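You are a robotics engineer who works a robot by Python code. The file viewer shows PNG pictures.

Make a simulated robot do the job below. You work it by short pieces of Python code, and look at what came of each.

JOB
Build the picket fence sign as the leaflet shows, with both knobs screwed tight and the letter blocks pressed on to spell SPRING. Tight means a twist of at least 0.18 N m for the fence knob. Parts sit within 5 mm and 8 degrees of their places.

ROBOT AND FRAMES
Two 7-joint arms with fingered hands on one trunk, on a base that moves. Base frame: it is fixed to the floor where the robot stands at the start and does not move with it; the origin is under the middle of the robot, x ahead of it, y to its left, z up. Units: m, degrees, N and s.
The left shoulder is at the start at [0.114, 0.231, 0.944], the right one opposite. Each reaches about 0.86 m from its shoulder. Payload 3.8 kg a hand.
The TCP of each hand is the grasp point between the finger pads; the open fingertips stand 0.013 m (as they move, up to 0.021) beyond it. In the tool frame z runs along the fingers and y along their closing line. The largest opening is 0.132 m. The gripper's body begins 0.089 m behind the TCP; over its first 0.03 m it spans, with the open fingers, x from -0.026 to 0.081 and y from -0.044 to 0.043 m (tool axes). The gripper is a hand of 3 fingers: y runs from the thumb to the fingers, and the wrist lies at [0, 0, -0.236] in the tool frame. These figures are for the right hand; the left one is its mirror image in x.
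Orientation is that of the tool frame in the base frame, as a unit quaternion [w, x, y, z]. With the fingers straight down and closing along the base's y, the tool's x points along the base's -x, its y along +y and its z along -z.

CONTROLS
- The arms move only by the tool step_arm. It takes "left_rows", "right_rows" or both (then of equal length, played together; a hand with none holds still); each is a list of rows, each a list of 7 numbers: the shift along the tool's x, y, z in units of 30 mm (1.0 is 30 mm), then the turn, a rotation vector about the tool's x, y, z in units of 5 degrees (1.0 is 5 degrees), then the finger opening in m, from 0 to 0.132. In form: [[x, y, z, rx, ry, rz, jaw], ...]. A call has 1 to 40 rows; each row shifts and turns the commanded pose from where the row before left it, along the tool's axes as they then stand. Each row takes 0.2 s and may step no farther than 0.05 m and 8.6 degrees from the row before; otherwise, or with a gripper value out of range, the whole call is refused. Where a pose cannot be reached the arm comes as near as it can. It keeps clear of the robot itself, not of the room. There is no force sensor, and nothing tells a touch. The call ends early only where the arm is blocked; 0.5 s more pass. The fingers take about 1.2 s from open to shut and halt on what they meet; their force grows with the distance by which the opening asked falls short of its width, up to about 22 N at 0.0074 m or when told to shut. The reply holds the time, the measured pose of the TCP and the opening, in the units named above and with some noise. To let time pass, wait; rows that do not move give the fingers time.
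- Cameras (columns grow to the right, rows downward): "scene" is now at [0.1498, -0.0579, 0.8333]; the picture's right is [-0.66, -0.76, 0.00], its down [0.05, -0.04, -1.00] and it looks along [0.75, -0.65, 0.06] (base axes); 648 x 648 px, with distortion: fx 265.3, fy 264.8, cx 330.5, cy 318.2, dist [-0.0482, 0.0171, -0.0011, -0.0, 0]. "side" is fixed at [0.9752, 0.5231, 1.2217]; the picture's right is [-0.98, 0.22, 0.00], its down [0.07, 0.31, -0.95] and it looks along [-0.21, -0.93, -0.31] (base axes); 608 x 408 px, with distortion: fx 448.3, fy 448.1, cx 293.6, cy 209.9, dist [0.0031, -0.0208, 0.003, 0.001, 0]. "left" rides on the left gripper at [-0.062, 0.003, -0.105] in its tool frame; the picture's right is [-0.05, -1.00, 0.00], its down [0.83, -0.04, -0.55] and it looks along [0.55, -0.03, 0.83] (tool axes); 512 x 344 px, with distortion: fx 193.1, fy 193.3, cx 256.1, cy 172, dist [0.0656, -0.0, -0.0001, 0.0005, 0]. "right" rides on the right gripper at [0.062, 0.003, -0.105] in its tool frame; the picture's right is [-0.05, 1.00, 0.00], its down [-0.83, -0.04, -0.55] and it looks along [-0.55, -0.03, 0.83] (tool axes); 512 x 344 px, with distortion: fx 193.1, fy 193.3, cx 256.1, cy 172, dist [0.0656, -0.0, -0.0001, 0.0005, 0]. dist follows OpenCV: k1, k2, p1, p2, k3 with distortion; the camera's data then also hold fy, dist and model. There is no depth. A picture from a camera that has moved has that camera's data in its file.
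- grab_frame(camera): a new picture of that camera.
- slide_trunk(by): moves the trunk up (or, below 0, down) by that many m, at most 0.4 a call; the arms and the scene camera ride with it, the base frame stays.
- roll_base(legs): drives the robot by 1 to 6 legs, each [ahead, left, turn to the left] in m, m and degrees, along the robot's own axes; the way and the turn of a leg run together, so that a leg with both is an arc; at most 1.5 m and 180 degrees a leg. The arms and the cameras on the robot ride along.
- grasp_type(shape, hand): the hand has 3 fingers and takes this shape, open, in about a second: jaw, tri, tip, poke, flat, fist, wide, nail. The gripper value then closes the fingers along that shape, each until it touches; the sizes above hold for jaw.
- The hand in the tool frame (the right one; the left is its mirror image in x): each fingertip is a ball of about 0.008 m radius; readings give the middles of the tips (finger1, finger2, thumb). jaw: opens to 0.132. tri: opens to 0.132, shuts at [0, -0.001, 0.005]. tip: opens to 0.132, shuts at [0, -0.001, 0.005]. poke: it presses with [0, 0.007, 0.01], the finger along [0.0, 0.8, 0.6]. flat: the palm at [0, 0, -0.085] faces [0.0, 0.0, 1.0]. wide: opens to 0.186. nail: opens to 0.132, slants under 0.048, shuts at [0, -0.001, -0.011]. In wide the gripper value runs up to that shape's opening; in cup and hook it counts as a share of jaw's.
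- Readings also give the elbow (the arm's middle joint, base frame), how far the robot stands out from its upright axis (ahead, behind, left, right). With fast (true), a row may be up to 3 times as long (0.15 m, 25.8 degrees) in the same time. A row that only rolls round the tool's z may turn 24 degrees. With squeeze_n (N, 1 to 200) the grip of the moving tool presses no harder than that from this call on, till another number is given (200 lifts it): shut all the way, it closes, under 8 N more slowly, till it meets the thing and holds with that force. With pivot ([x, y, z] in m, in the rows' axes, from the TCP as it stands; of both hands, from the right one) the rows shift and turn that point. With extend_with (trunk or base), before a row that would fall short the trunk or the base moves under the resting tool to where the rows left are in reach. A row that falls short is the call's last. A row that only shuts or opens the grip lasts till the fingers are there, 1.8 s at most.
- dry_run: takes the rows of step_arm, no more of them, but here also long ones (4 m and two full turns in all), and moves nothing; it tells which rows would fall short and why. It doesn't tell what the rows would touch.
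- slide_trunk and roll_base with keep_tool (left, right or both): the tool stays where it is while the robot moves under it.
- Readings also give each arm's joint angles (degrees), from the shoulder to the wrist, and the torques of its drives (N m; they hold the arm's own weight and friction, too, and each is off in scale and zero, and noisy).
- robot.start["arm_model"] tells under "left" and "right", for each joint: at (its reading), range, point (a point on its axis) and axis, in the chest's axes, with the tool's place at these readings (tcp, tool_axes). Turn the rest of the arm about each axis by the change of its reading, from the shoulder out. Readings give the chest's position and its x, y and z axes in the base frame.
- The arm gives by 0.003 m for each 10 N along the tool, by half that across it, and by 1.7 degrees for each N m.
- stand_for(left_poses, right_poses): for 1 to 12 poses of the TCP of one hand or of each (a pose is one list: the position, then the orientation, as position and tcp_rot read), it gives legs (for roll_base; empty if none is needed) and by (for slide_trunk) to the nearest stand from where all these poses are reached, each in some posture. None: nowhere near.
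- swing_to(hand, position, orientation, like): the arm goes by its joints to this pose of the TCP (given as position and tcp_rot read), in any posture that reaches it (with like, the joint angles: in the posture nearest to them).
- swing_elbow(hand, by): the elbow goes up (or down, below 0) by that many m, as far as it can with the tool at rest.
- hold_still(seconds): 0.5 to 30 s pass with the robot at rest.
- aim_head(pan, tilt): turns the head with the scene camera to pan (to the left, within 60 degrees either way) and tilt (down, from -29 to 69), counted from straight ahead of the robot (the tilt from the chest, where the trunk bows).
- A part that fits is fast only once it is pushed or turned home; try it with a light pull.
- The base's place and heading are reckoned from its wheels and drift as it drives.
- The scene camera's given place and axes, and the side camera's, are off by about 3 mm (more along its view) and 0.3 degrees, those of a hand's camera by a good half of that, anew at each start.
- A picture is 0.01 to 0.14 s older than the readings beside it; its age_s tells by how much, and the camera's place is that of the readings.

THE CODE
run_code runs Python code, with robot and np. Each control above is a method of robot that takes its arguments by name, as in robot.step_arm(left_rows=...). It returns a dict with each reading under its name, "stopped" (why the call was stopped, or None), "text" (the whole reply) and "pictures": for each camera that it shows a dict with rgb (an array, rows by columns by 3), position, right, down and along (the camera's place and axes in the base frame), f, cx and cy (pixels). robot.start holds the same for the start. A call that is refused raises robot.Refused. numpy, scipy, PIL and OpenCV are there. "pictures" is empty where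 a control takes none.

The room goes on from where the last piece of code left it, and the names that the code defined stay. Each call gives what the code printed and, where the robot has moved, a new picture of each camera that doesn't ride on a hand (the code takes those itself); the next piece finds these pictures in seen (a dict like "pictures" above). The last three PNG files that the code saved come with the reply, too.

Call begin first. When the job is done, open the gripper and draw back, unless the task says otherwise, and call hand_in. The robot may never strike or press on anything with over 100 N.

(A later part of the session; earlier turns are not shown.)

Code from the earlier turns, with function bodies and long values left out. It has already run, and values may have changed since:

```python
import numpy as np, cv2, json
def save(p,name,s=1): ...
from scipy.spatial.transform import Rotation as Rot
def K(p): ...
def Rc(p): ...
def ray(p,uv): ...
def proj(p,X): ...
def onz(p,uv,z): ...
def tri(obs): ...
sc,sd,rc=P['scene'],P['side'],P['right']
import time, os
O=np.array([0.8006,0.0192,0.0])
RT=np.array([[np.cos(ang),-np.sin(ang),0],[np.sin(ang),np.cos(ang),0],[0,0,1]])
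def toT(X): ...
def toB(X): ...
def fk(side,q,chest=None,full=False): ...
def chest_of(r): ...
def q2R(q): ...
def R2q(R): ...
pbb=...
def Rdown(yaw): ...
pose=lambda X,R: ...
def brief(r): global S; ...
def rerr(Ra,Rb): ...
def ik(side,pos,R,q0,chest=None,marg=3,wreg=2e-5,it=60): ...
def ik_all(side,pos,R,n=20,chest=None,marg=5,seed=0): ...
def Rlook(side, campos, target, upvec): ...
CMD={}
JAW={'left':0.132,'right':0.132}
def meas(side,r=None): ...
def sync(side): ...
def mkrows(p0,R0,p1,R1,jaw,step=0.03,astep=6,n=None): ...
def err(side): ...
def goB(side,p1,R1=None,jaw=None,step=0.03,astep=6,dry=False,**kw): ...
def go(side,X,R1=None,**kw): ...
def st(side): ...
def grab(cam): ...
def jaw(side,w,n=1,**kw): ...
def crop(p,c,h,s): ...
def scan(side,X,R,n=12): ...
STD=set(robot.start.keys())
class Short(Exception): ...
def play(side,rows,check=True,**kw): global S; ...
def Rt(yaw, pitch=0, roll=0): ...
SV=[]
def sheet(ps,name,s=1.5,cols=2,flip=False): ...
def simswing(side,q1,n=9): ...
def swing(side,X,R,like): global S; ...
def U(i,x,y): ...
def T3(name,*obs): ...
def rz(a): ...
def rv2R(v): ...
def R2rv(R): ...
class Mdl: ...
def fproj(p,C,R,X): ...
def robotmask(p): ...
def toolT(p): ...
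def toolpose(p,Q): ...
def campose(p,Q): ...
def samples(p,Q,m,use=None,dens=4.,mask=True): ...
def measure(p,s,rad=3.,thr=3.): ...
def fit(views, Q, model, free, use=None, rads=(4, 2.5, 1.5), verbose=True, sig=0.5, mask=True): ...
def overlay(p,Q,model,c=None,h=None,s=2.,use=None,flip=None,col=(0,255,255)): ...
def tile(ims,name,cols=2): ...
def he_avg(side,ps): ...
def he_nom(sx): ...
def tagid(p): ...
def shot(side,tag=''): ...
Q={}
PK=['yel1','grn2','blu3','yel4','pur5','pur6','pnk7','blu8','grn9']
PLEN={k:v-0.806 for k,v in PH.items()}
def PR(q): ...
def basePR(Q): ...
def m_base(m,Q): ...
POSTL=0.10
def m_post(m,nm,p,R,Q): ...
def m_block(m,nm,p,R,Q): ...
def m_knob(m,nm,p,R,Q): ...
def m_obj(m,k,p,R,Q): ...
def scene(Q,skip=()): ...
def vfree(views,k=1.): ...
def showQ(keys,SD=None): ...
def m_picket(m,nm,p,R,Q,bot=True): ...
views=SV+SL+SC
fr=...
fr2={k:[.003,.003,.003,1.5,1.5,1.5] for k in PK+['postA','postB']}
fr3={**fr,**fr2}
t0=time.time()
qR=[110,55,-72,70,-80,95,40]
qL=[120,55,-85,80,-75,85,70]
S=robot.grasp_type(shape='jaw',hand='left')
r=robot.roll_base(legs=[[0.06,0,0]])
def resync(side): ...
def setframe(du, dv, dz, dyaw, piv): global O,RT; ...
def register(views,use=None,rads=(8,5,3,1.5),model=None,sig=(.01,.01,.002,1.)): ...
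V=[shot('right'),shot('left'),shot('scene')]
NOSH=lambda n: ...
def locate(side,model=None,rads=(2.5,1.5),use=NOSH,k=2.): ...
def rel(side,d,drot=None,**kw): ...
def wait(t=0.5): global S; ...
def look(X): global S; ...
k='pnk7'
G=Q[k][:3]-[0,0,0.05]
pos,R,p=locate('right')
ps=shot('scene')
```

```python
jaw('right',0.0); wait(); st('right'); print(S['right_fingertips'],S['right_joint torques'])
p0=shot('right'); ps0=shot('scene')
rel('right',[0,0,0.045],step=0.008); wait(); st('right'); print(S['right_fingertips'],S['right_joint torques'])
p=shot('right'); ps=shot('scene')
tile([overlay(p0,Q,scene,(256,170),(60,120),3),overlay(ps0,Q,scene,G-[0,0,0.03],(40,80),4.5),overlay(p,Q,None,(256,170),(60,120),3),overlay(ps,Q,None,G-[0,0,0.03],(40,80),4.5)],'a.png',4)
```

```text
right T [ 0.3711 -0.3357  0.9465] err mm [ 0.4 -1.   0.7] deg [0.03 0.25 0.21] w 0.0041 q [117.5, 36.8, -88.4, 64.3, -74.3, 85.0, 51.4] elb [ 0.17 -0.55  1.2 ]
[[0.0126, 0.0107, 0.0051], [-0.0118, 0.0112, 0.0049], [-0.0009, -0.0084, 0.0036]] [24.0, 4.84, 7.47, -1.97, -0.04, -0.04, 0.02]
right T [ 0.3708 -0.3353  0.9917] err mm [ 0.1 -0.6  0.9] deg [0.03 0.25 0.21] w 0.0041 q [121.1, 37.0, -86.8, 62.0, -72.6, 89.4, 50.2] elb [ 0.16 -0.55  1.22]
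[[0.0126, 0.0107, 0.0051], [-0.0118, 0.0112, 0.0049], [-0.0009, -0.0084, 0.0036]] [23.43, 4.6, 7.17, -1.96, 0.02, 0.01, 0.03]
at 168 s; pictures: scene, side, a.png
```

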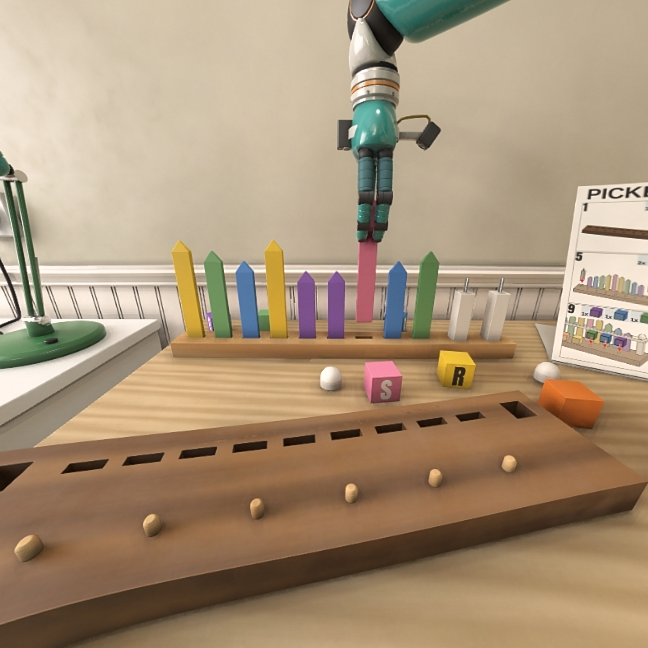

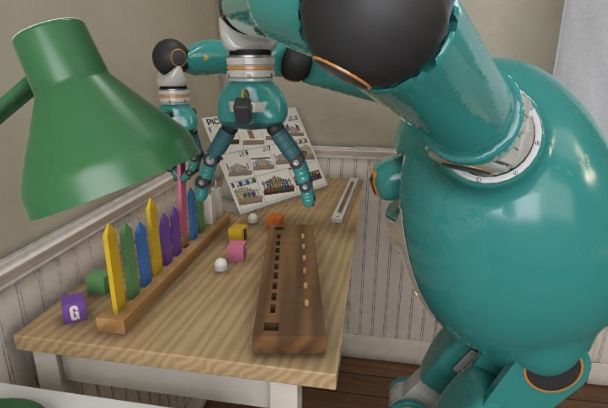

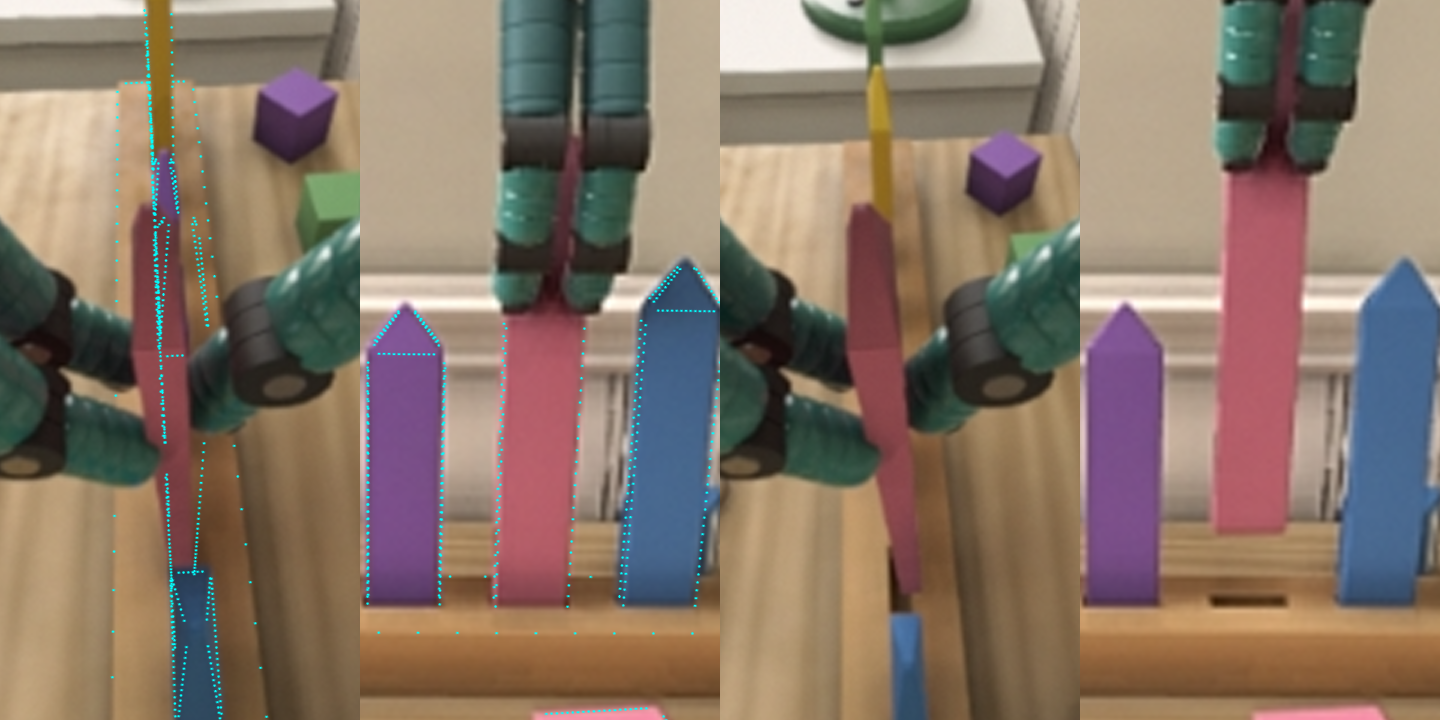

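```python
H={}
def toolnow(side):
    p,R=CMD[side]; return toT(p),RT.T@R
def setH(k,pos,R): p,Ro=PR(Q[k]); H[k]=(R.T@(p-pos),R.T@Ro)
def predict(k,pos,R): Q[k]=np.r_[pos+R@H[k][0],R2rv(R@H[k][1])]
def slotpose(i):  # i: +4 left ... -4 right
    p,R=basePR(Q); return p+R@[0,i*Q['bd'][4],0],R
setH(k,pos,R)
# start value: lean of 3 degrees about the tool x through the contact
def leanH(k,ang,dy=0.0):
    t,R=H[k]; Rl=rv2R([ang,0,0]); c=np.array([0,0,0.005]); H[k]=(c+Rl@(t-c)+[0,dy,0],Rl@R)
leanH(k,3,0.001)
rel('right',[0,0,0.02],step=0.015)
sp,sR=slotpose(0)
go('right',sp+[0,0,0.142+0.03],Rt(100.9),step=0.025); look(sp+[0,0,0.04]); wait(); st('right')
def track(k,side,rads=(2.5,1.5),sig=(.001,.001,.001,.5,.5,.5),extra={},cams=('scene',),show=False,upd=True):
    V=[shot(side)]+[shot(c) for c in cams]
    predict(k,*toolpose(V[0],Q))
    fit(V,Q,scene,vfree(V,2),use=lambda n:n[:len(k)]!=k and NOSH(n),rads=(3,1.5),verbose=False)
    predict(k,*toolpose(V[0],Q)); q0=Q[k].copy()
    SD=fit(V,Q,scene,{k:list(sig),**extra},use=lambda n:n==k or (n==k+'_sh' and rads[0]<3),rads=rads,verbose=show)
    if upd: setH(k,*toolpose(V[0],Q))
    return V,SD
Q['pl']=np.array([0.002])
V,SD=track(k,'right',rads=(7,4,2,1.5),sig=(.002,.002,.002,2,2,2),extra={'pl':[.003]},show=True)
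showQ([k,'pl'],SD); print(H[k][0],R2rv(H[k][1]@np.linalg.inv((RT.T@Rt(90)).T)))
def show(V,k,X=None,name='a.png'):
    X=Q[k][:3] if X is None else X
    ims=[]
    for p in V:
        if p['cam']=='scene': ims.append(overlay(p,Q,scene,X,(70,110),3.5))
        else: ims.append(overlay(p,Q,scene,(256,160),(70,110),3.5))
    tile(ims,name,len(ims))
show(V,k,sp+[0,0,0.06])
```

```text
right T [ 0.1461 -0.2587  1.0038] err mm [ 0.8 -1.3 -1.2] deg [0.01 0.26 0.22] w 0.0043 q [127.8, 40.5, -81.4, 108.7, -69.0, 82.8, 84.1] elb [ 0.15 -0.56  1.27]
fit n [79, 96] mad [0.17, 0.13]
pnk7 [ 0.142  -0.2591  1.0545  0.3693 -2.5727 10.4059] [0.0001 0.0001 0.0003 0.0626 0.0498 0.2813]
pl [-0.003] [0.0004]
[-0.0005  0.0045 -0.0497] [2.8262 0.0635 0.6015]
at 173 s; pictures: scene, side, a.png
```

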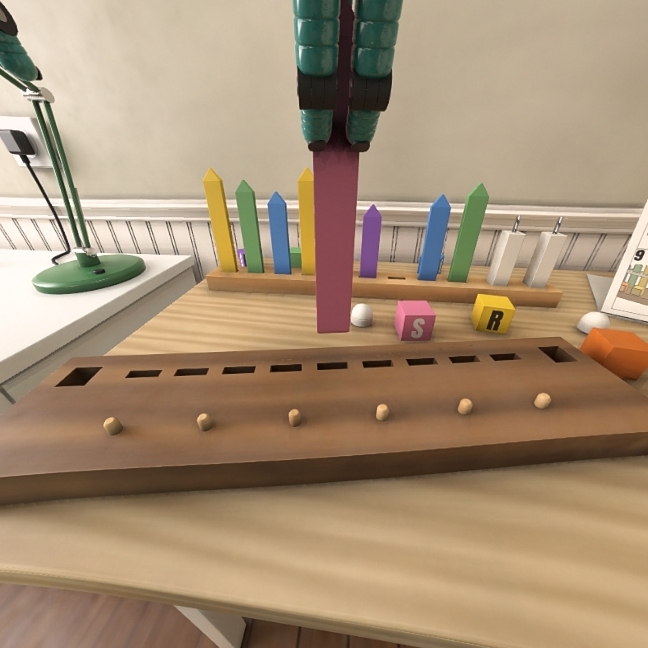

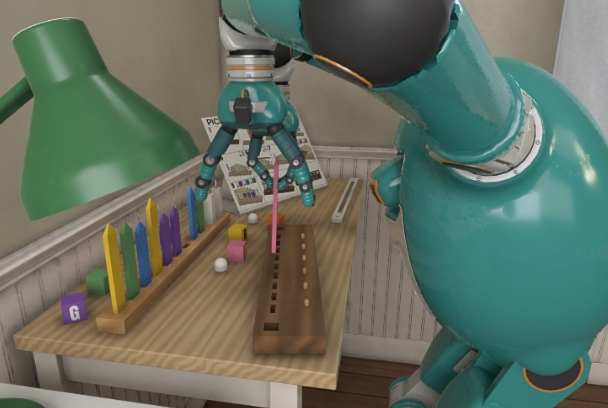

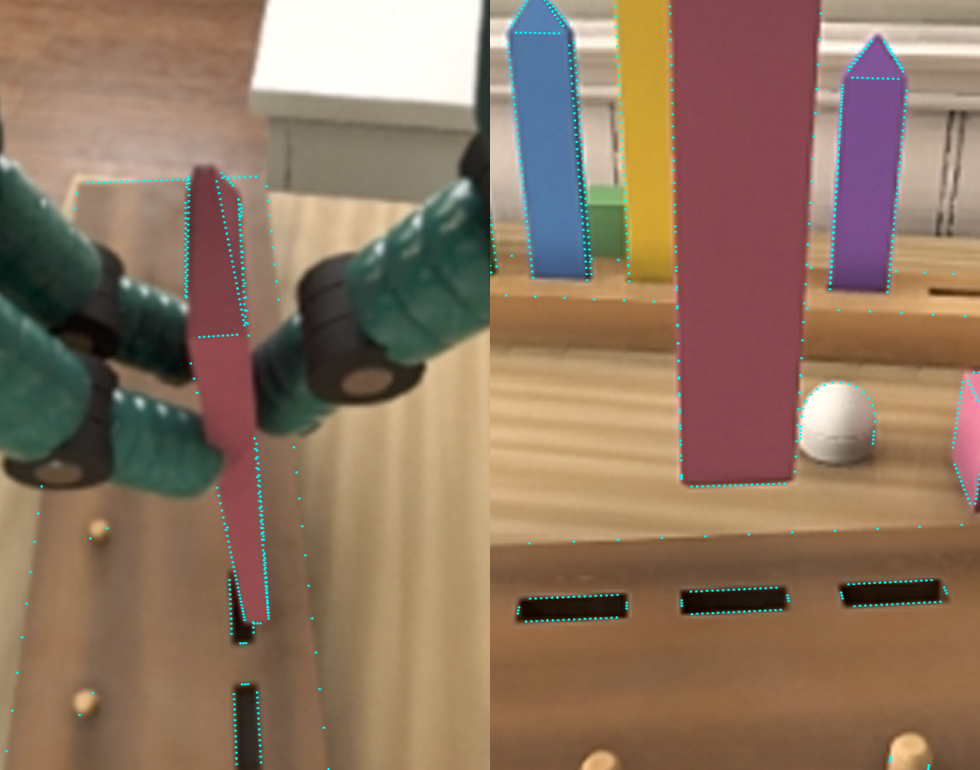

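```python
def olen(k): 
    if k in PK: return PLEN[k[:3]]+Q['pl'][0]
    if k[:4]=='post': return POSTL+Q.get('ql',[0])[0]
    if k[:4]=='knob': return Q['kd'][1]
    return Q['cd'][1]
def bottom(k): p,R=PR(Q[k]); return p-R[:,2]*olen(k)
def oerr(k,tp,tR): # bottom centre relative to the target, in the target's axes (mm), and turn (deg)
    return tR.T@(bottom(k)-tp)*1000, tR.T@R2rv(PR(Q[k])[1]@tR.T)
def correct(k,side,tp,tR,gain=1.,rot=True,step=0.01,z=True):
    # move the commanded pose so that the held thing's bottom centre comes to tp with axes tR
    p,R=PR(Q[k]); b=bottom(k); dR=tR@R.T if rot else np.eye(3)
    pc,Rcm=toolnow(side); d=(tp-b)*gain
    if not z: d[2]=0
    goB(side,toB(b+d+dR@(pc-b)),RT@dR@Rcm,step=step,astep=3)
tp=sp+[0,0,0.003]
correct(k,'right',tp,sR); wait()
for i in range(3):
    V,SD=track(k,'right'); e=oerr(k,tp,sR); print(e[0].round(2),e[1].round(2),H[k][0]*1000)
    if i<2: correct(k,'right',tp,sR,rot=np.abs(e[1]).max()>0.3); wait()
st('right')
c=fproj(V[0],*campose(V[0],Q),np.array([sp]))[0]
tile([overlay(V[0],Q,None,sp,(25,30),10),overlay(V[0],Q,scene,sp,(25,30),10),overlay(V[1],Q,None,sp,(25,30),10)],'a.png',3)
```

```text
[-0.61 -0.28  1.11] [-0.13 -0.16 -0.66] [ -0.4859   4.3937 -50.4568]
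[ 0.54 -0.46  0.03] [-0.17 -0.24 -0.31] [ -0.6062   4.4144 -50.505 ]
[-0.78  2.12  0.01] [0.39 0.34 0.69] [ -0.5252   4.3797 -50.5833]
right T [ 0.1488 -0.2562  0.9733] err mm [ 1.4 -0.2  0.4] deg [0.09 0.07 0.11] w 0.0043 q [124.2, 38.6, -83.0, 107.3, -70.5, 81.3, 81.7] elb [ 0.16 -0.55  1.25]
at 177 s; pictures: scene, side, a.png
```

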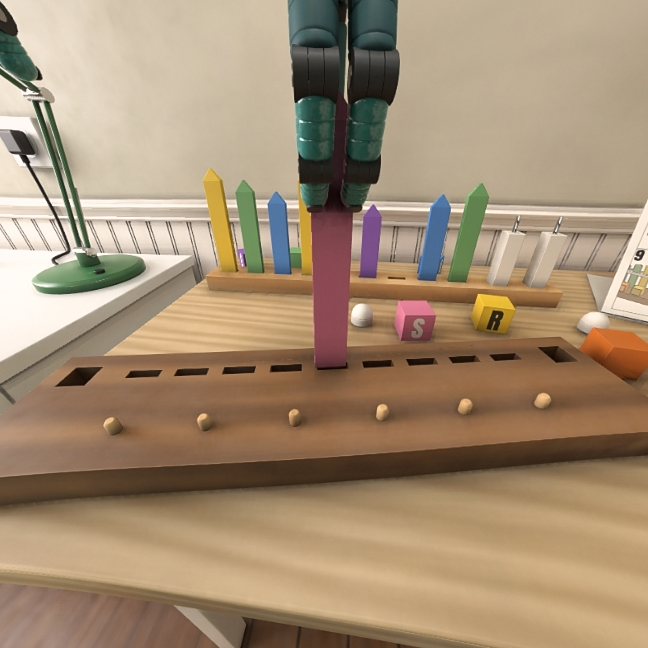

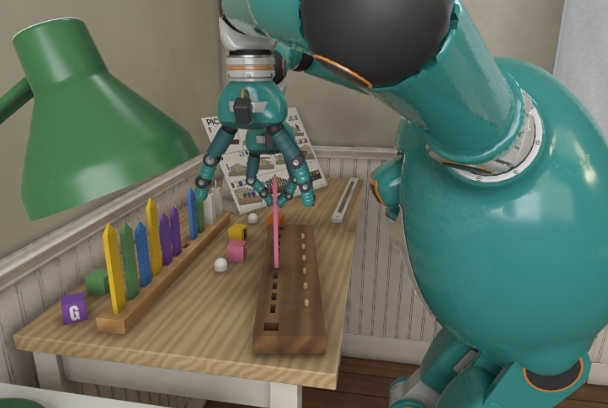

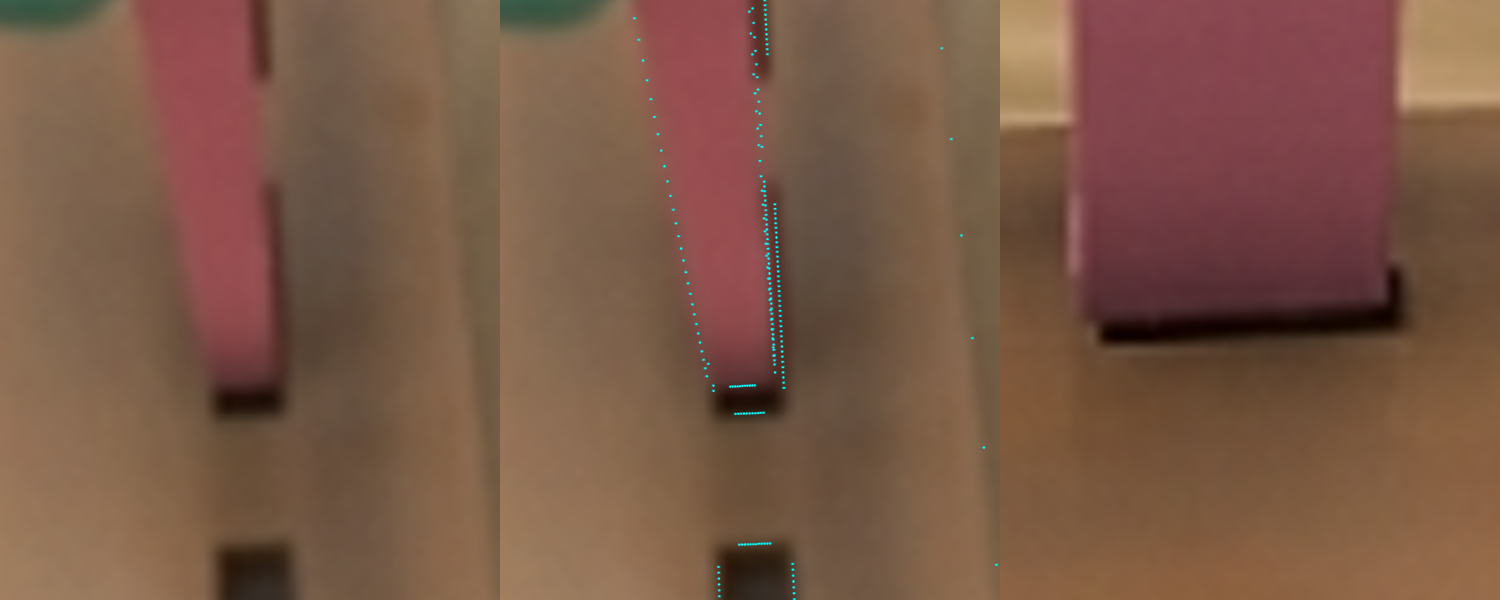

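```python
def servo(k,side,tp,tR,tol=(0.3,0.3,0.8),n=8,gain=0.8,cams=('scene',),quiet=False):
    for i in range(n):
        V,SD=track(k,side,cams=cams); e=oerr(k,tp,tR)
        if not quiet: print('  servo',e[0].round(2),e[1].round(2))
        if (np.abs(e[0])<tol).all(): return True,V
        if np.abs(e[0]).max()>8: raise Short('large error')
        if i<n-1: correct(k,side,tp,tR,gain=gain,rot=False); wait()
    return False,V
tp=sp+[0,0,0.002]
ok,V=servo(k,'right',tp,sR); print(ok)
tile([overlay(V[0],Q,None,sp,(25,30),10),overlay(V[1],Q,None,sp,(25,30),10)],'a.png',2)
```

```text
servo [-0.82  2.13  1.02] [0.39 0.36 0.81]
  servo [-0.79  0.22  0.26] [0.33 0.35 0.77]
  servo [ 0.41  0.15 -0.22] [0.32 0.26 0.43]
  servo [0.19 0.07 0.53] [ 0.28  0.4  -0.14]
True
at 180 s; pictures: scene, side, a.png
```

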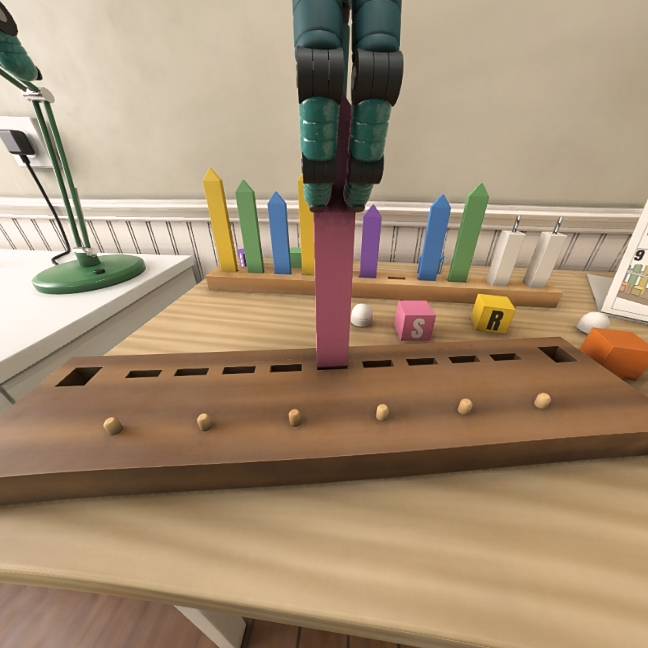

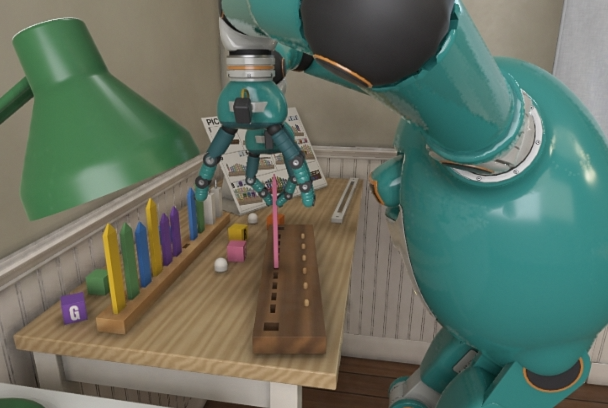

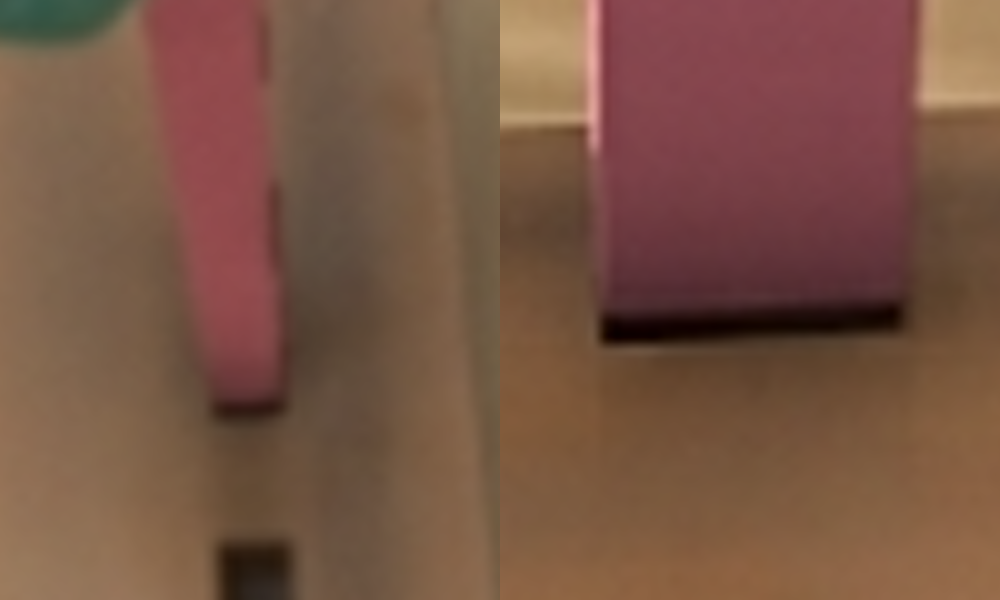

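```python
def tq(side,n=3):
    T=[]
    for i in range(n):
        play(side,[[0,0,0,0,0,0,JAW[side]]]); T.append(S[side+'_joint torques'])
    return np.mean(T,0)
def wrench(side,dt):
    p,R,pts,axs=fk(side,S[side+'_joint angles'],chest_of(S),True)
    J=np.cross(axs,p-pts); w=1/np.array([.3,.3,.15,.1,.03,.03,.03])
    Jw=np.c_[J,axs]; lam=np.diag([1e-3]*3+[1/0.3**2]*3)
    x=np.linalg.solve(Jw.T@(Jw*w[:,None]**2)+lam,Jw.T@(dt*w**2))
    return RT.T@x[:3],RT.T@x[3:]   # what the hand puts on the world
T0=tq('right')
for i in range(3):
    rel('right',[0,0,-0.002],step=0.001); wait()
    V,SD=track(k,'right'); e=oerr(k,sp,sR); f=wrench('right',tq('right')-T0); print(e[0].round(2),e[1].round(2),(H[k][0]*1000).round(1),'F',f[0].round(1),f[1].round(2))
tile([overlay(V[0],Q,None,sp,(25,30),10),overlay(V[1],Q,None,sp,(25,30),10)],'a.png',2)
```

```text
[ 0.11 -0.07 -0.5 ] [ 0.18  0.42 -0.3 ] [ -0.8   4.1 -49.4] F [-0.  -0.3  0.3] [ 0.07  0.02 -0.01]
[ 0.53 -0.23 -1.54] [ 0.13  0.31 -0.21] [ -0.7   4.2 -49.3] F [-0.4  0.2 -0.2] [-0.03 -0.1  -0.02]
[ 0.56 -0.23 -4.2 ] [ 0.08  0.31 -0.28] [ -0.8   4.1 -49.3] F [-0.2 -0.3  0.3] [ 0.09 -0.02 -0.  ]
at 187 s; pictures: scene, side, a.png
```

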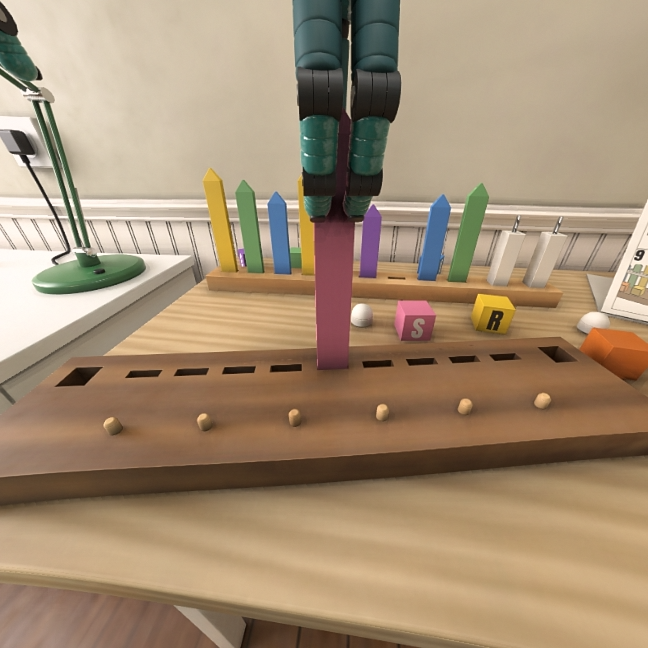

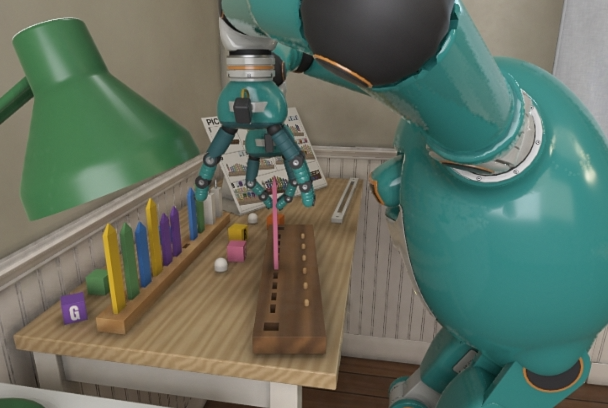

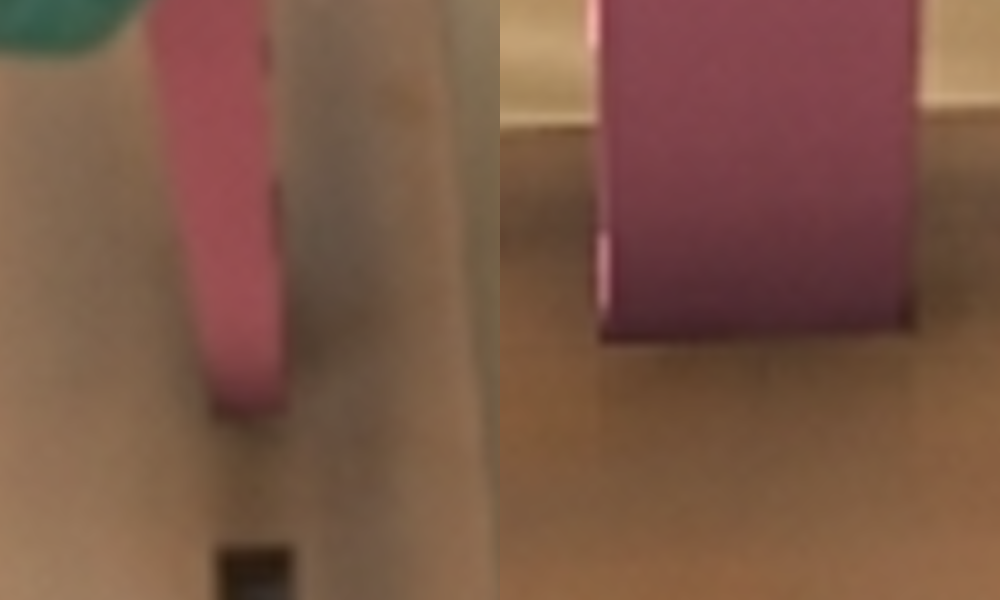

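```python
def push(k,side,T0,tp,tR,fmax=10,dmax=0.03,step=0.003,fine=0.001,verbose=True,zfine=None):
    d=0
    while d<dmax-1e-9:
        f=wrench(side,tq(side,2)-T0)
        pos,R=meas(side); predict(k,toT(pos),RT.T@R); z=oerr(k,tp,tR)[0][2]
        if verbose: print('  d %.1f z %.1f F'%(d*1000,z),f[0].round(1),f[1].round(2))
        if -f[0][2]>fmax or np.hypot(*f[0][:2])>6: break
        s=fine if (-f[0][2]>2 or (zfine is not None and z<zfine)) else step
        rel(side,[0,0,-s],step=0.0015); d+=s
    return f
f=push(k,'right',T0,sp,sR,fmax=9,dmax=0.028,step=0.002)
V,SD=track(k,'right'); e=oerr(k,sp,sR); print(e[0].round(2),e[1].round(2),(H[k][0]*1000).round(1))
show(V,k,sp+[0,0,0.06])
```

```text
d 0.0 z -3.0 F [-0.1 -0.   0.3] [ 0.   -0.01 -0.01]
  d 2.0 z -7.4 F [-0.4 -0.3  0.8] [ 0.06 -0.07 -0.01]
  d 4.0 z -8.9 F [-0.4  0.  -0.1] [-0.   -0.08 -0.  ]
  d 6.0 z -11.0 F [-0.3  0.4 -0.4] [-0.07 -0.06  0.01]
  d 8.0 z -12.5 F [-0.5 -0.1 -0.4] [ 0.03 -0.13  0.01]
  d 10.0 z -14.4 F [-0.4  0.1 -0.6] [-0.01 -0.15  0.02]
  d 12.0 z -17.5 F [-0.5  0.9  0. ] [-0.2  -0.16  0.03]
  d 14.0 z -18.5 F [-0.6 -0.1 -0.1] [ 0.02 -0.17  0.  ]
  d 16.0 z -21.6 F [-0.6 -0.  -0.1] [ 0.01 -0.16  0.02]
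  d 18.0 z -21.5 F [-0.3  0.1 -3.5] [-0.02 -0.15  0.04]
  d 19.0 z -21.7 F [-0.2 -0.2 -6.1] [ 0.02 -0.15  0.04]
  d 20.0 z -22.7 F [-0.2 -0.3 -8.8] [ 0.08 -0.13  0.03]
  d 21.0 z -22.9 F [ -0.1  -1.3 -12.3] [ 0.3  -0.17  0.02]
[  0.46  -0.14 -21.4 ] [ 0.08  1.08 -0.59] [ -0.7   3.3 -50.2]
at 203 s; pictures: scene, side, a.png
```

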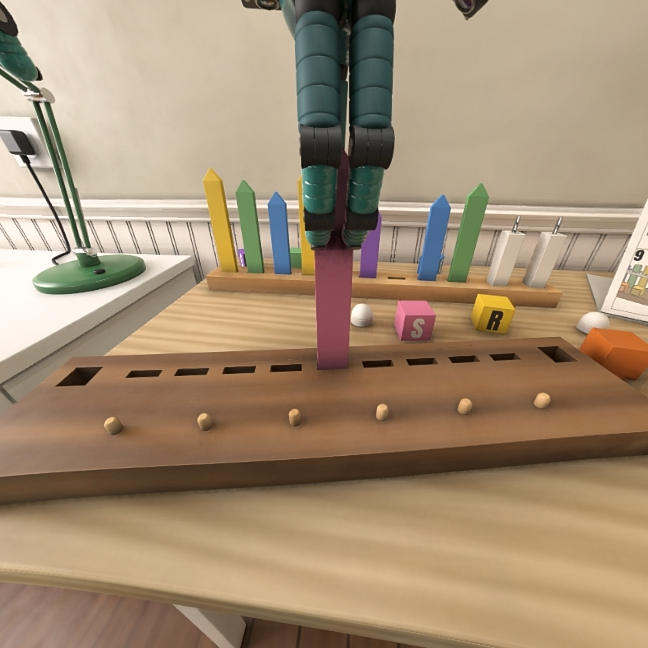

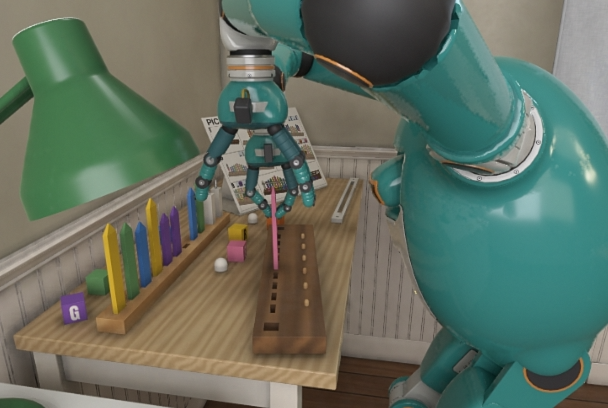

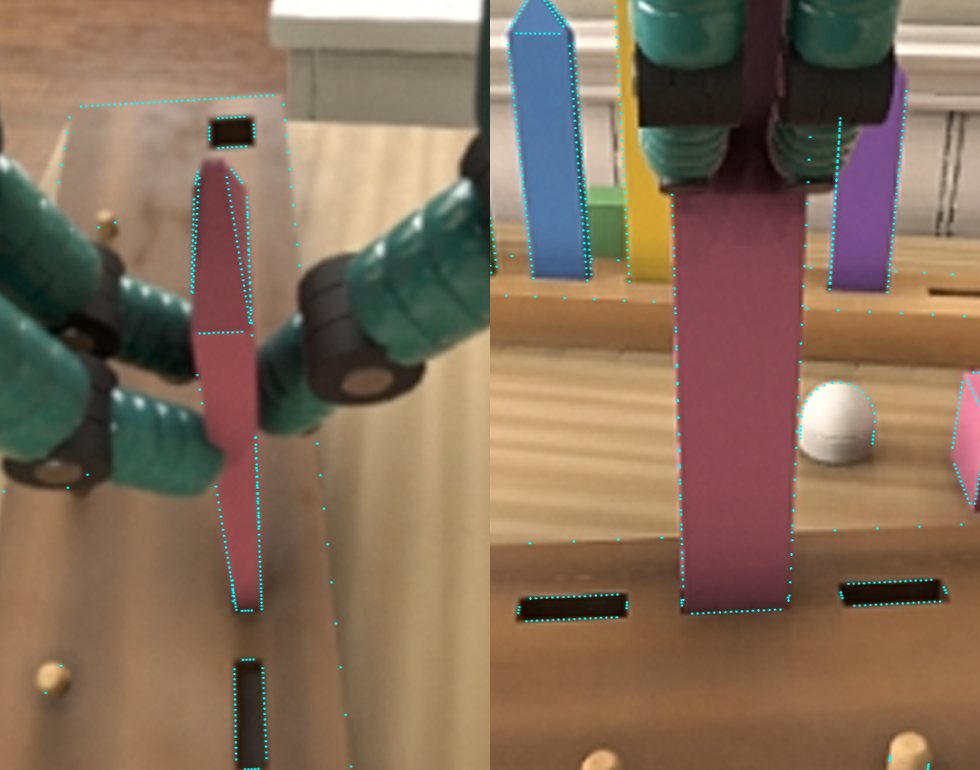

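```python
for i in range(7):
    rel('right',[0,0,0.001]); f=wrench('right',tq('right',2)-T0); print(i+1,f[0].round(1),f[1].round(2))
V,SD=track(k,'right'); e=oerr(k,sp,sR); print(e[0].round(2),e[1].round(2),(H[k][0]*1000).round(1))
f=push(k,'right',T0,sp,sR,fmax=15,dmax=0.010,step=0.001)
V,SD=track(k,'right'); e=oerr(k,sp,sR); print(e[0].round(2),e[1].round(2),(H[k][0]*1000).round(1))
```

```text
1 [-0.1 -1.3 -9.8] [ 0.25 -0.19  0.02]
2 [-0.1 -1.1 -9.6] [ 0.19 -0.15  0.02]
3 [-0.4 -0.2 -4.3] [ 0.04 -0.2   0.03]
4 [-0.4 -1.4 -0.7] [ 0.31 -0.17  0.01]
5 [-1.  -1.6  0. ] [ 0.39 -0.33  0.02]
6 [-0.6 -0.2  0.7] [ 0.06 -0.17  0.02]
7 [-0.7 -0.9  0.4] [ 0.21 -0.17 -0.01]
[  0.38  -0.55 -19.05] [ 0.22  0.97 -0.57] [ -0.5   3.4 -49.6]
  d 0.0 z -19.2 F [-0.5 -0.2  0.1] [ 0.03 -0.13  0.02]
  d 1.0 z -20.3 F [-0.7  0.1 -0.6] [-0.04 -0.18  0.03]
  d 2.0 z -20.3 F [-0.5 -0.4 -0.7] [ 0.1  -0.16  0.02]
  d 3.0 z -22.1 F [-0.7  0.5 -0.5] [-0.08 -0.21  0.04]
  d 4.0 z -21.0 F [-0.5 -0.2 -3.6] [ 0.02 -0.17  0.02]
  d 5.0 z -21.1 F [-0.4 -0.2 -6.3] [ 0.04 -0.13  0.03]
  d 6.0 z -21.3 F [-0.3 -0.2 -8.9] [ 0.08 -0.12  0.02]
  d 7.0 z -21.4 F [ -0.   -1.1 -11.8] [ 0.2  -0.11  0.02]
  d 8.0 z -22.6 F [ -0.1  -0.2 -14.5] [ 0.15 -0.11  0.02]
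  d 9.0 z -22.8 F [  0.1  -0.9 -17.3] [ 0.25 -0.12  0.02]
[  0.42  -0.48 -21.32] [ 0.03  0.99 -0.43] [ -0.8   3.5 -50.6]
at 221 s; pictures: scene, side
```

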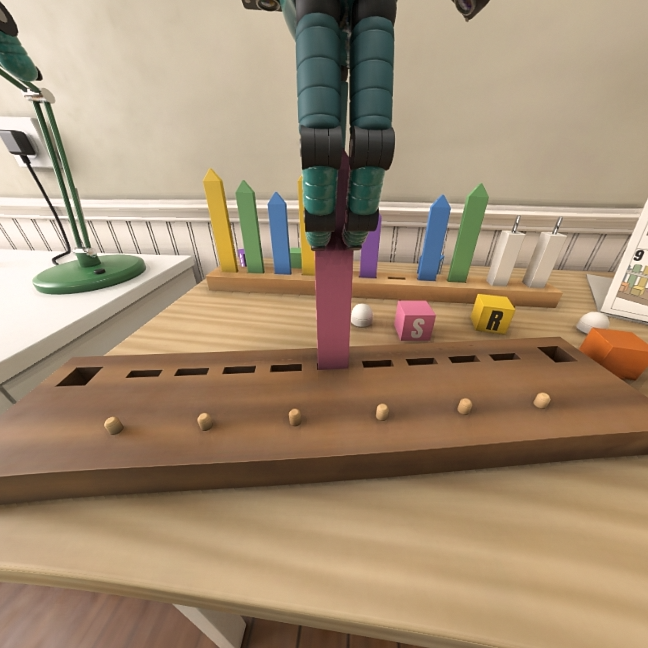

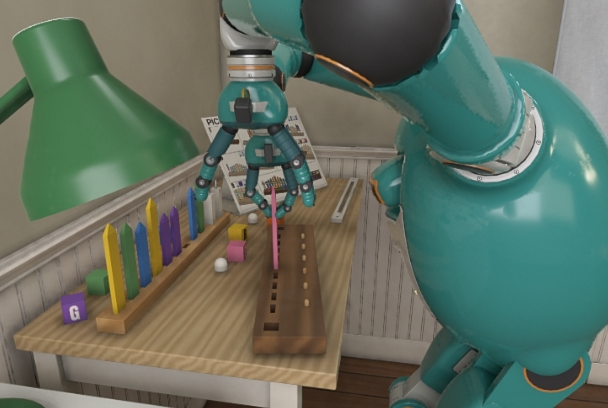

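```python
rel('right',[-0.002,0,0.0055],step=0.002)
jaw('right',0.04); 
rel('right',[0,0,0.075],step=0.015)
Q[k]=np.r_[sp+[0,0,olen(k)-0.0215],0,0,Q['base'][3]]
go('right',[0.18,-0.45,1.06]); wait()
V=[shot('right'),shot('left'),shot('scene')]
fit(V,Q,scene,vfree(V,2),use=NOSH,rads=(3,1.5)); SD=fit(V,Q,scene,{k:[.001]*3+[1,1,1]},use=lambda n:n==k,rads=(3,1.5)); print(oerr(k,sp,sR))
S=robot.aim_head(pan=45,tilt=0); pl=shot('scene')
save(pl,'a.png',1.6)
```

```text
fit n [554, 631, 1236] mad [0.15, 0.21, 0.19]
fit n [50, 53, 134] mad [0.19, 0.25, 0.12]
(array([ -0.2426,  -0.0241, -21.5905]), array([ 0.0103,  0.0681, -0.7504]))
at 228 s; pictures: scene, side, a.png
```

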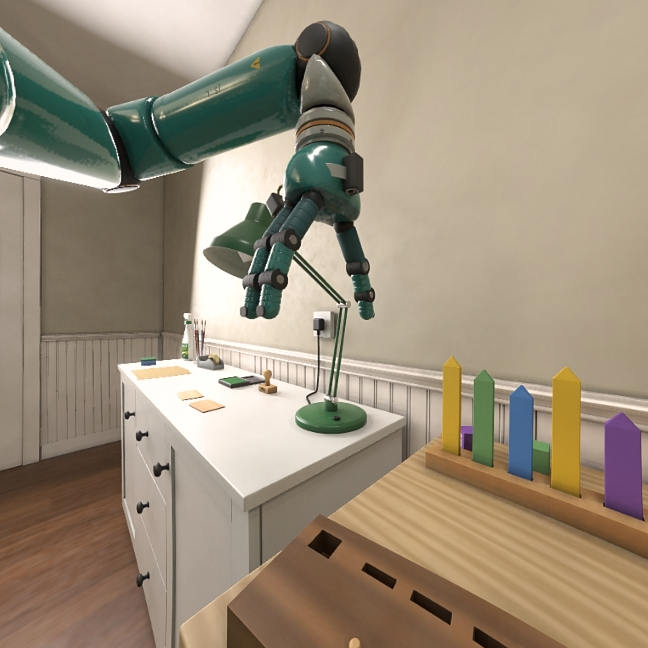

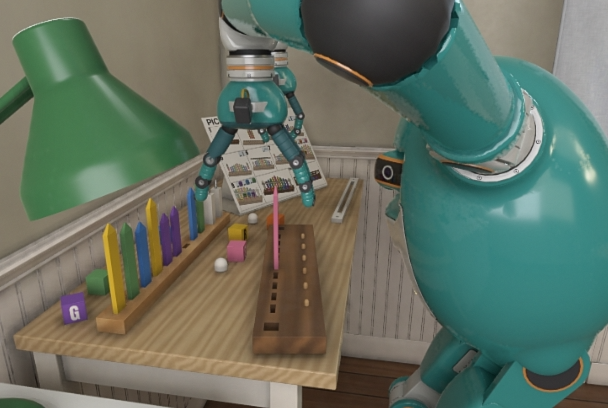

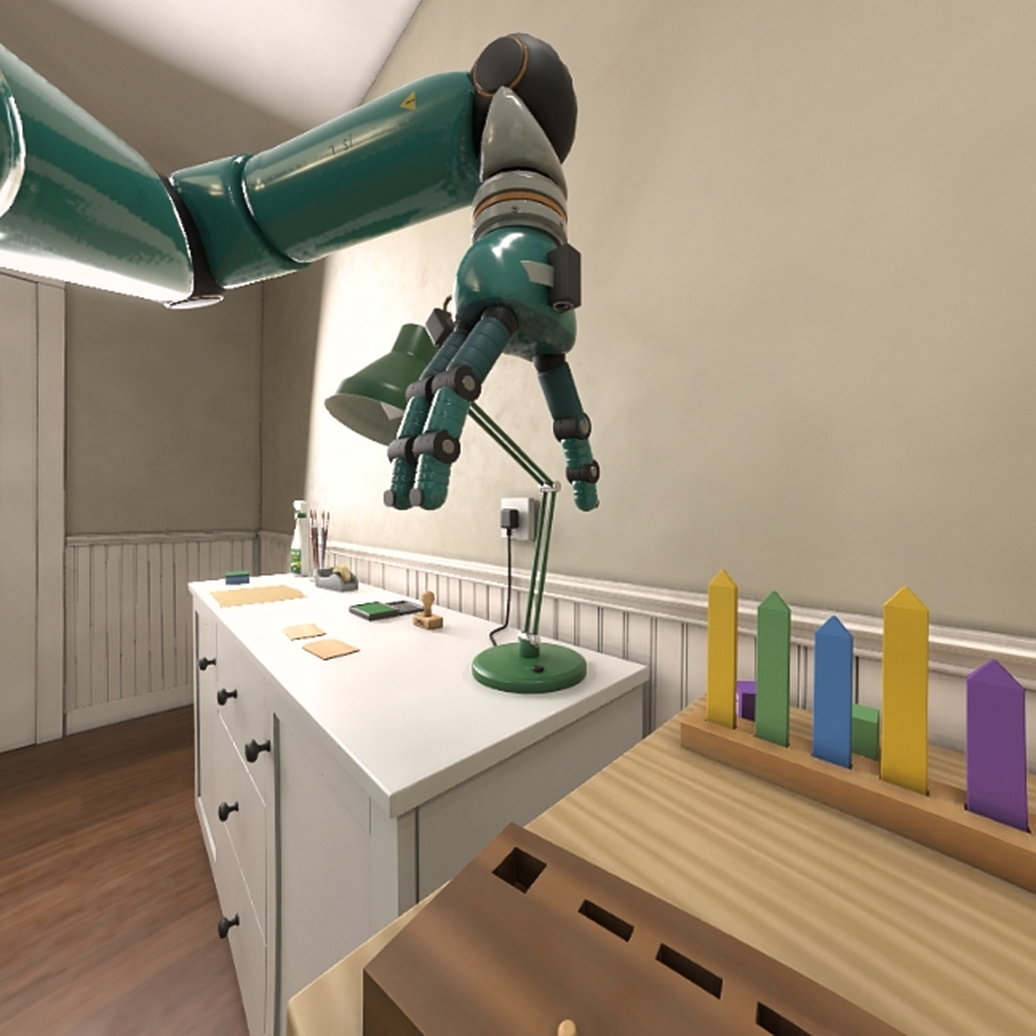

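```python
top=T3('shade top',(pl,(413/1.6,326/1.6)),(pbb,(693/1.3,197/1.3)),(sd,(48,25)))
T3('arm elbow',(pl,(549/1.6,486/1.6)),(pbb,(729/1.3,298/1.3)))
T3('lamp base',(pl,(528/1.6,640/1.6)),(pbb,(700/1.3,394/1.3)))
T3('rim centre',(pl,(378/1.6,421/1.6)),(pbb,(673/1.3,262/1.3)),(sd,(112,186)))
def segd(P_,A,B):
    t=np.clip((P_-A)@(B-A)/((B-A)@(B-A)),0,1); return np.linalg.norm(P_-A-t*(B-A))
for X in ([0.369,-0.059,1.03],[0.369,-0.059,0.93],[0.25,-0.06,1.03],[0.2,-0.06,1.03],[0.115,-0.10,0.92],[0.137,-0.218,0.97],[0.153,-0.30,0.97]):
    d=go('left',X,Rt(95),dry=True)['text'][:22]
    q,a,b=ik('left',toB(X),Rt(95),[119,70,-80,100,-70,94,68]); pts=toT(fk('left',q,chest_of(S),True)[2]); print(X,d,q.round(0),pts[3].round(2))
```

```text
shade top [0.1954 0.2223 1.2524] [(4.2, 3.0), (-3.1, 0.8), (8.2, -7.0)]
arm elbow [0.404  0.2095 1.0744] [(0.0, 0.6), (0.1, -0.5)]
lamp base [0.3661 0.2141 0.8496] [(0.3, 1.1), (-0.2, -0.8)]
rim centre [0.1581 0.2241 1.134 ] [(6.6, 3.4), (-4.4, -0.5), (9.6, -5.2)]
[0.369, -0.059, 1.03] every row is in reach
 [117.  58. -81.  70. -76.  96.  41.] [0.11 0.09 1.23]
[0.369, -0.059, 0.93] every row is in reach
 [108.  58. -84.  75. -80.  85.  44.] [0.12 0.1  1.19]
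[0.25, -0.06, 1.03] every row is in reach
 [117.  75. -79. 104. -72.  93.  60.] [0.05 0.17 1.24]
[0.2, -0.06, 1.03] every row is in reach
 [118.  81. -78. 116. -69.  92.  66.] [0.03 0.19 1.25]
[0.115, -0.1, 0.92] every row is in reach
 [109.  78. -84. 138. -83.  78.  87.] [0.05 0.18 1.22]
[0.137, -0.218, 0.97] every row is in reach
 [120.  56. -81. 124. -75.  82.  97.] [0.12 0.08 1.24]
[0.153, -0.3, 0.97] every row is in reach
 [122.  41. -82. 111. -75.  82.  99.] [ 0.14 -0.    1.24]
at 228 s; pictures: scene, side
```

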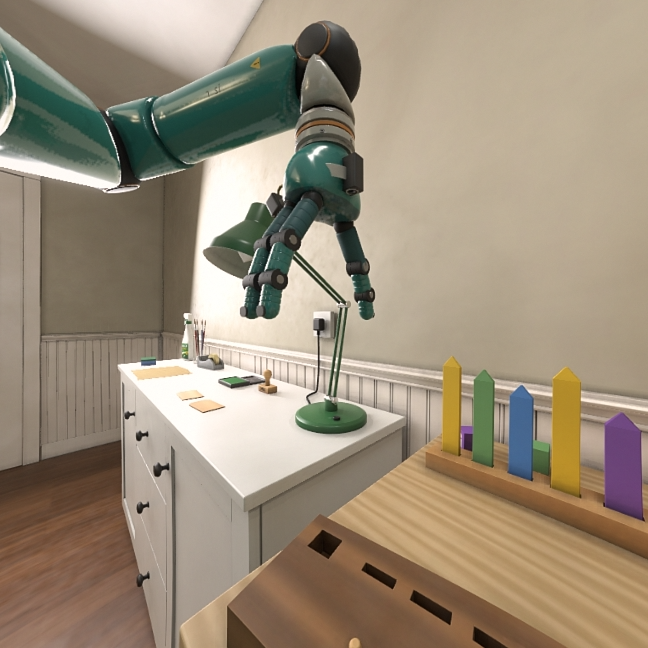

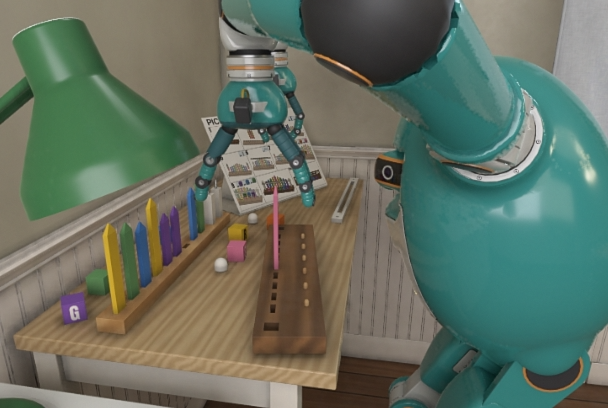

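```python
def lamp_pts():
    a=np.array([0.158,0.224,1.134]); b=np.array([0.1954,0.2223,1.2524]); ax=(b-a)/np.linalg.norm(b-a); e1=np.cross(ax,[0,1,0]); e1/=np.linalg.norm(e1); e2=np.cross(ax,e1); L=[]
    for t,r in [(0,.085),(.15,.08),(.35,.06),(.6,.04),(.8,.033),(1,.03)]:
        for an in np.linspace(0,6.28,20): L.append(a+t*(b-a)+r*(np.cos(an)*e1+np.sin(an)*e2))
    for t in np.linspace(0,1,12): L.append(np.array([0.21,0.222,1.21])*(1-t)+t*np.array([0.404,0.2095,1.074])); L.append(np.array([0.366,0.214,0.85])*(1-t)+t*np.array([0.404,0.2095,1.074]))
    return np.array(L)
LAMP=lamp_pts()
POLE=np.array([[-0.42,-0.81,z] for z in np.linspace(0.5,1.18,20)])
def armclear(side,q,pts_,chest=None):
    p,R,pts,ax=fk(side,q,chest or chest_of(S),True); J=toT(np.array([pts[1],pts[3],pts[4],pts[5],p])); best=9
    for i,r in enumerate((.065,.055,.05,.045)):
        A,B=J[i],J[i+1]; t=np.clip((pts_-A)@(B-A)/((B-A)@(B-A)),0,1); best=min(best,(np.linalg.norm(pts_-A-t[:,None]*(B-A),axis=1)-r).min())
    return best
def simpath(side,way,q=None,n=6):
    q=np.array(S[side+'_joint angles'] if q is None else q,float); p0,R0=CMD[side]; out=[]
    for X,R1 in way:
        p1=toB(X); rv=rerr(R1,R0); c=9
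        for t in np.linspace(0,1,n+1)[1:]:
            q,a,b=ik(side,p0+(p1-p0)*t,Rot.from_rotvec(rv*t).as_matrix()@R0,q,marg=1); c=min(c,armclear(side,q,LAMP if side=='left' else POLE))
        out.append((c,q.copy(),a)); p0,R0=p1,R1
    return out
print('now',armclear('left',S['left_joint angles'],LAMP))
go('left',[0.12,-0.09,1.07]); st('left')
S=robot.swing_elbow(hand='left',by=0.09); st('left'); print({a:b for a,b in S.items() if a not in STD})
for o in simpath('left',[([0.369,-0.059,1.03],Rt(90.5)),([0.369,-0.059,0.93],Rt(90.5)),([0.25,-0.12,1.0],Rt(95)),([0.137,-0.218,0.96],Rt(101)),([0.115,-0.10,0.90],Rt(101))]): print(round(o[0],3),o[1].round(0),round(o[2],4))
```

```text
now 0.06962470751718364
left T [ 0.1197 -0.0899  1.0688] err mm [-0.3  0.1 -1.2] deg [ 0.02  0.26 -0.24] w 0.1318 q [122.9, 82.4, -71.2, 128.5, -60.0, 94.5, 79.4] elb [0.02 0.19 1.27]
left T [ 0.1196 -0.0896  1.0692] err mm [-0.4  0.4 -0.8] deg [-0.14  0.22 -0.24] w 0.1318 q [161.1, 80.9, -118.3, 128.3, -54.0, 77.9, 68.5] elb [-0.03  0.16  1.35]
{}
0.094 [ 135.   56. -117.   70.  -54.   80.   30.] 0.0
0.065 [ 127.   54. -119.   75.  -57.   68.   33.] 0.0
0.072 [ 145.   62. -120.  105.  -57.   68.   58.] 0.0
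0.116 [ 150.   50. -119.  124.  -60.   53.   92.] 0.0
0.106 [ 148.   66. -135.  137.  -80.   47.   91.] 0.0
at 230 s; pictures: scene, side
```

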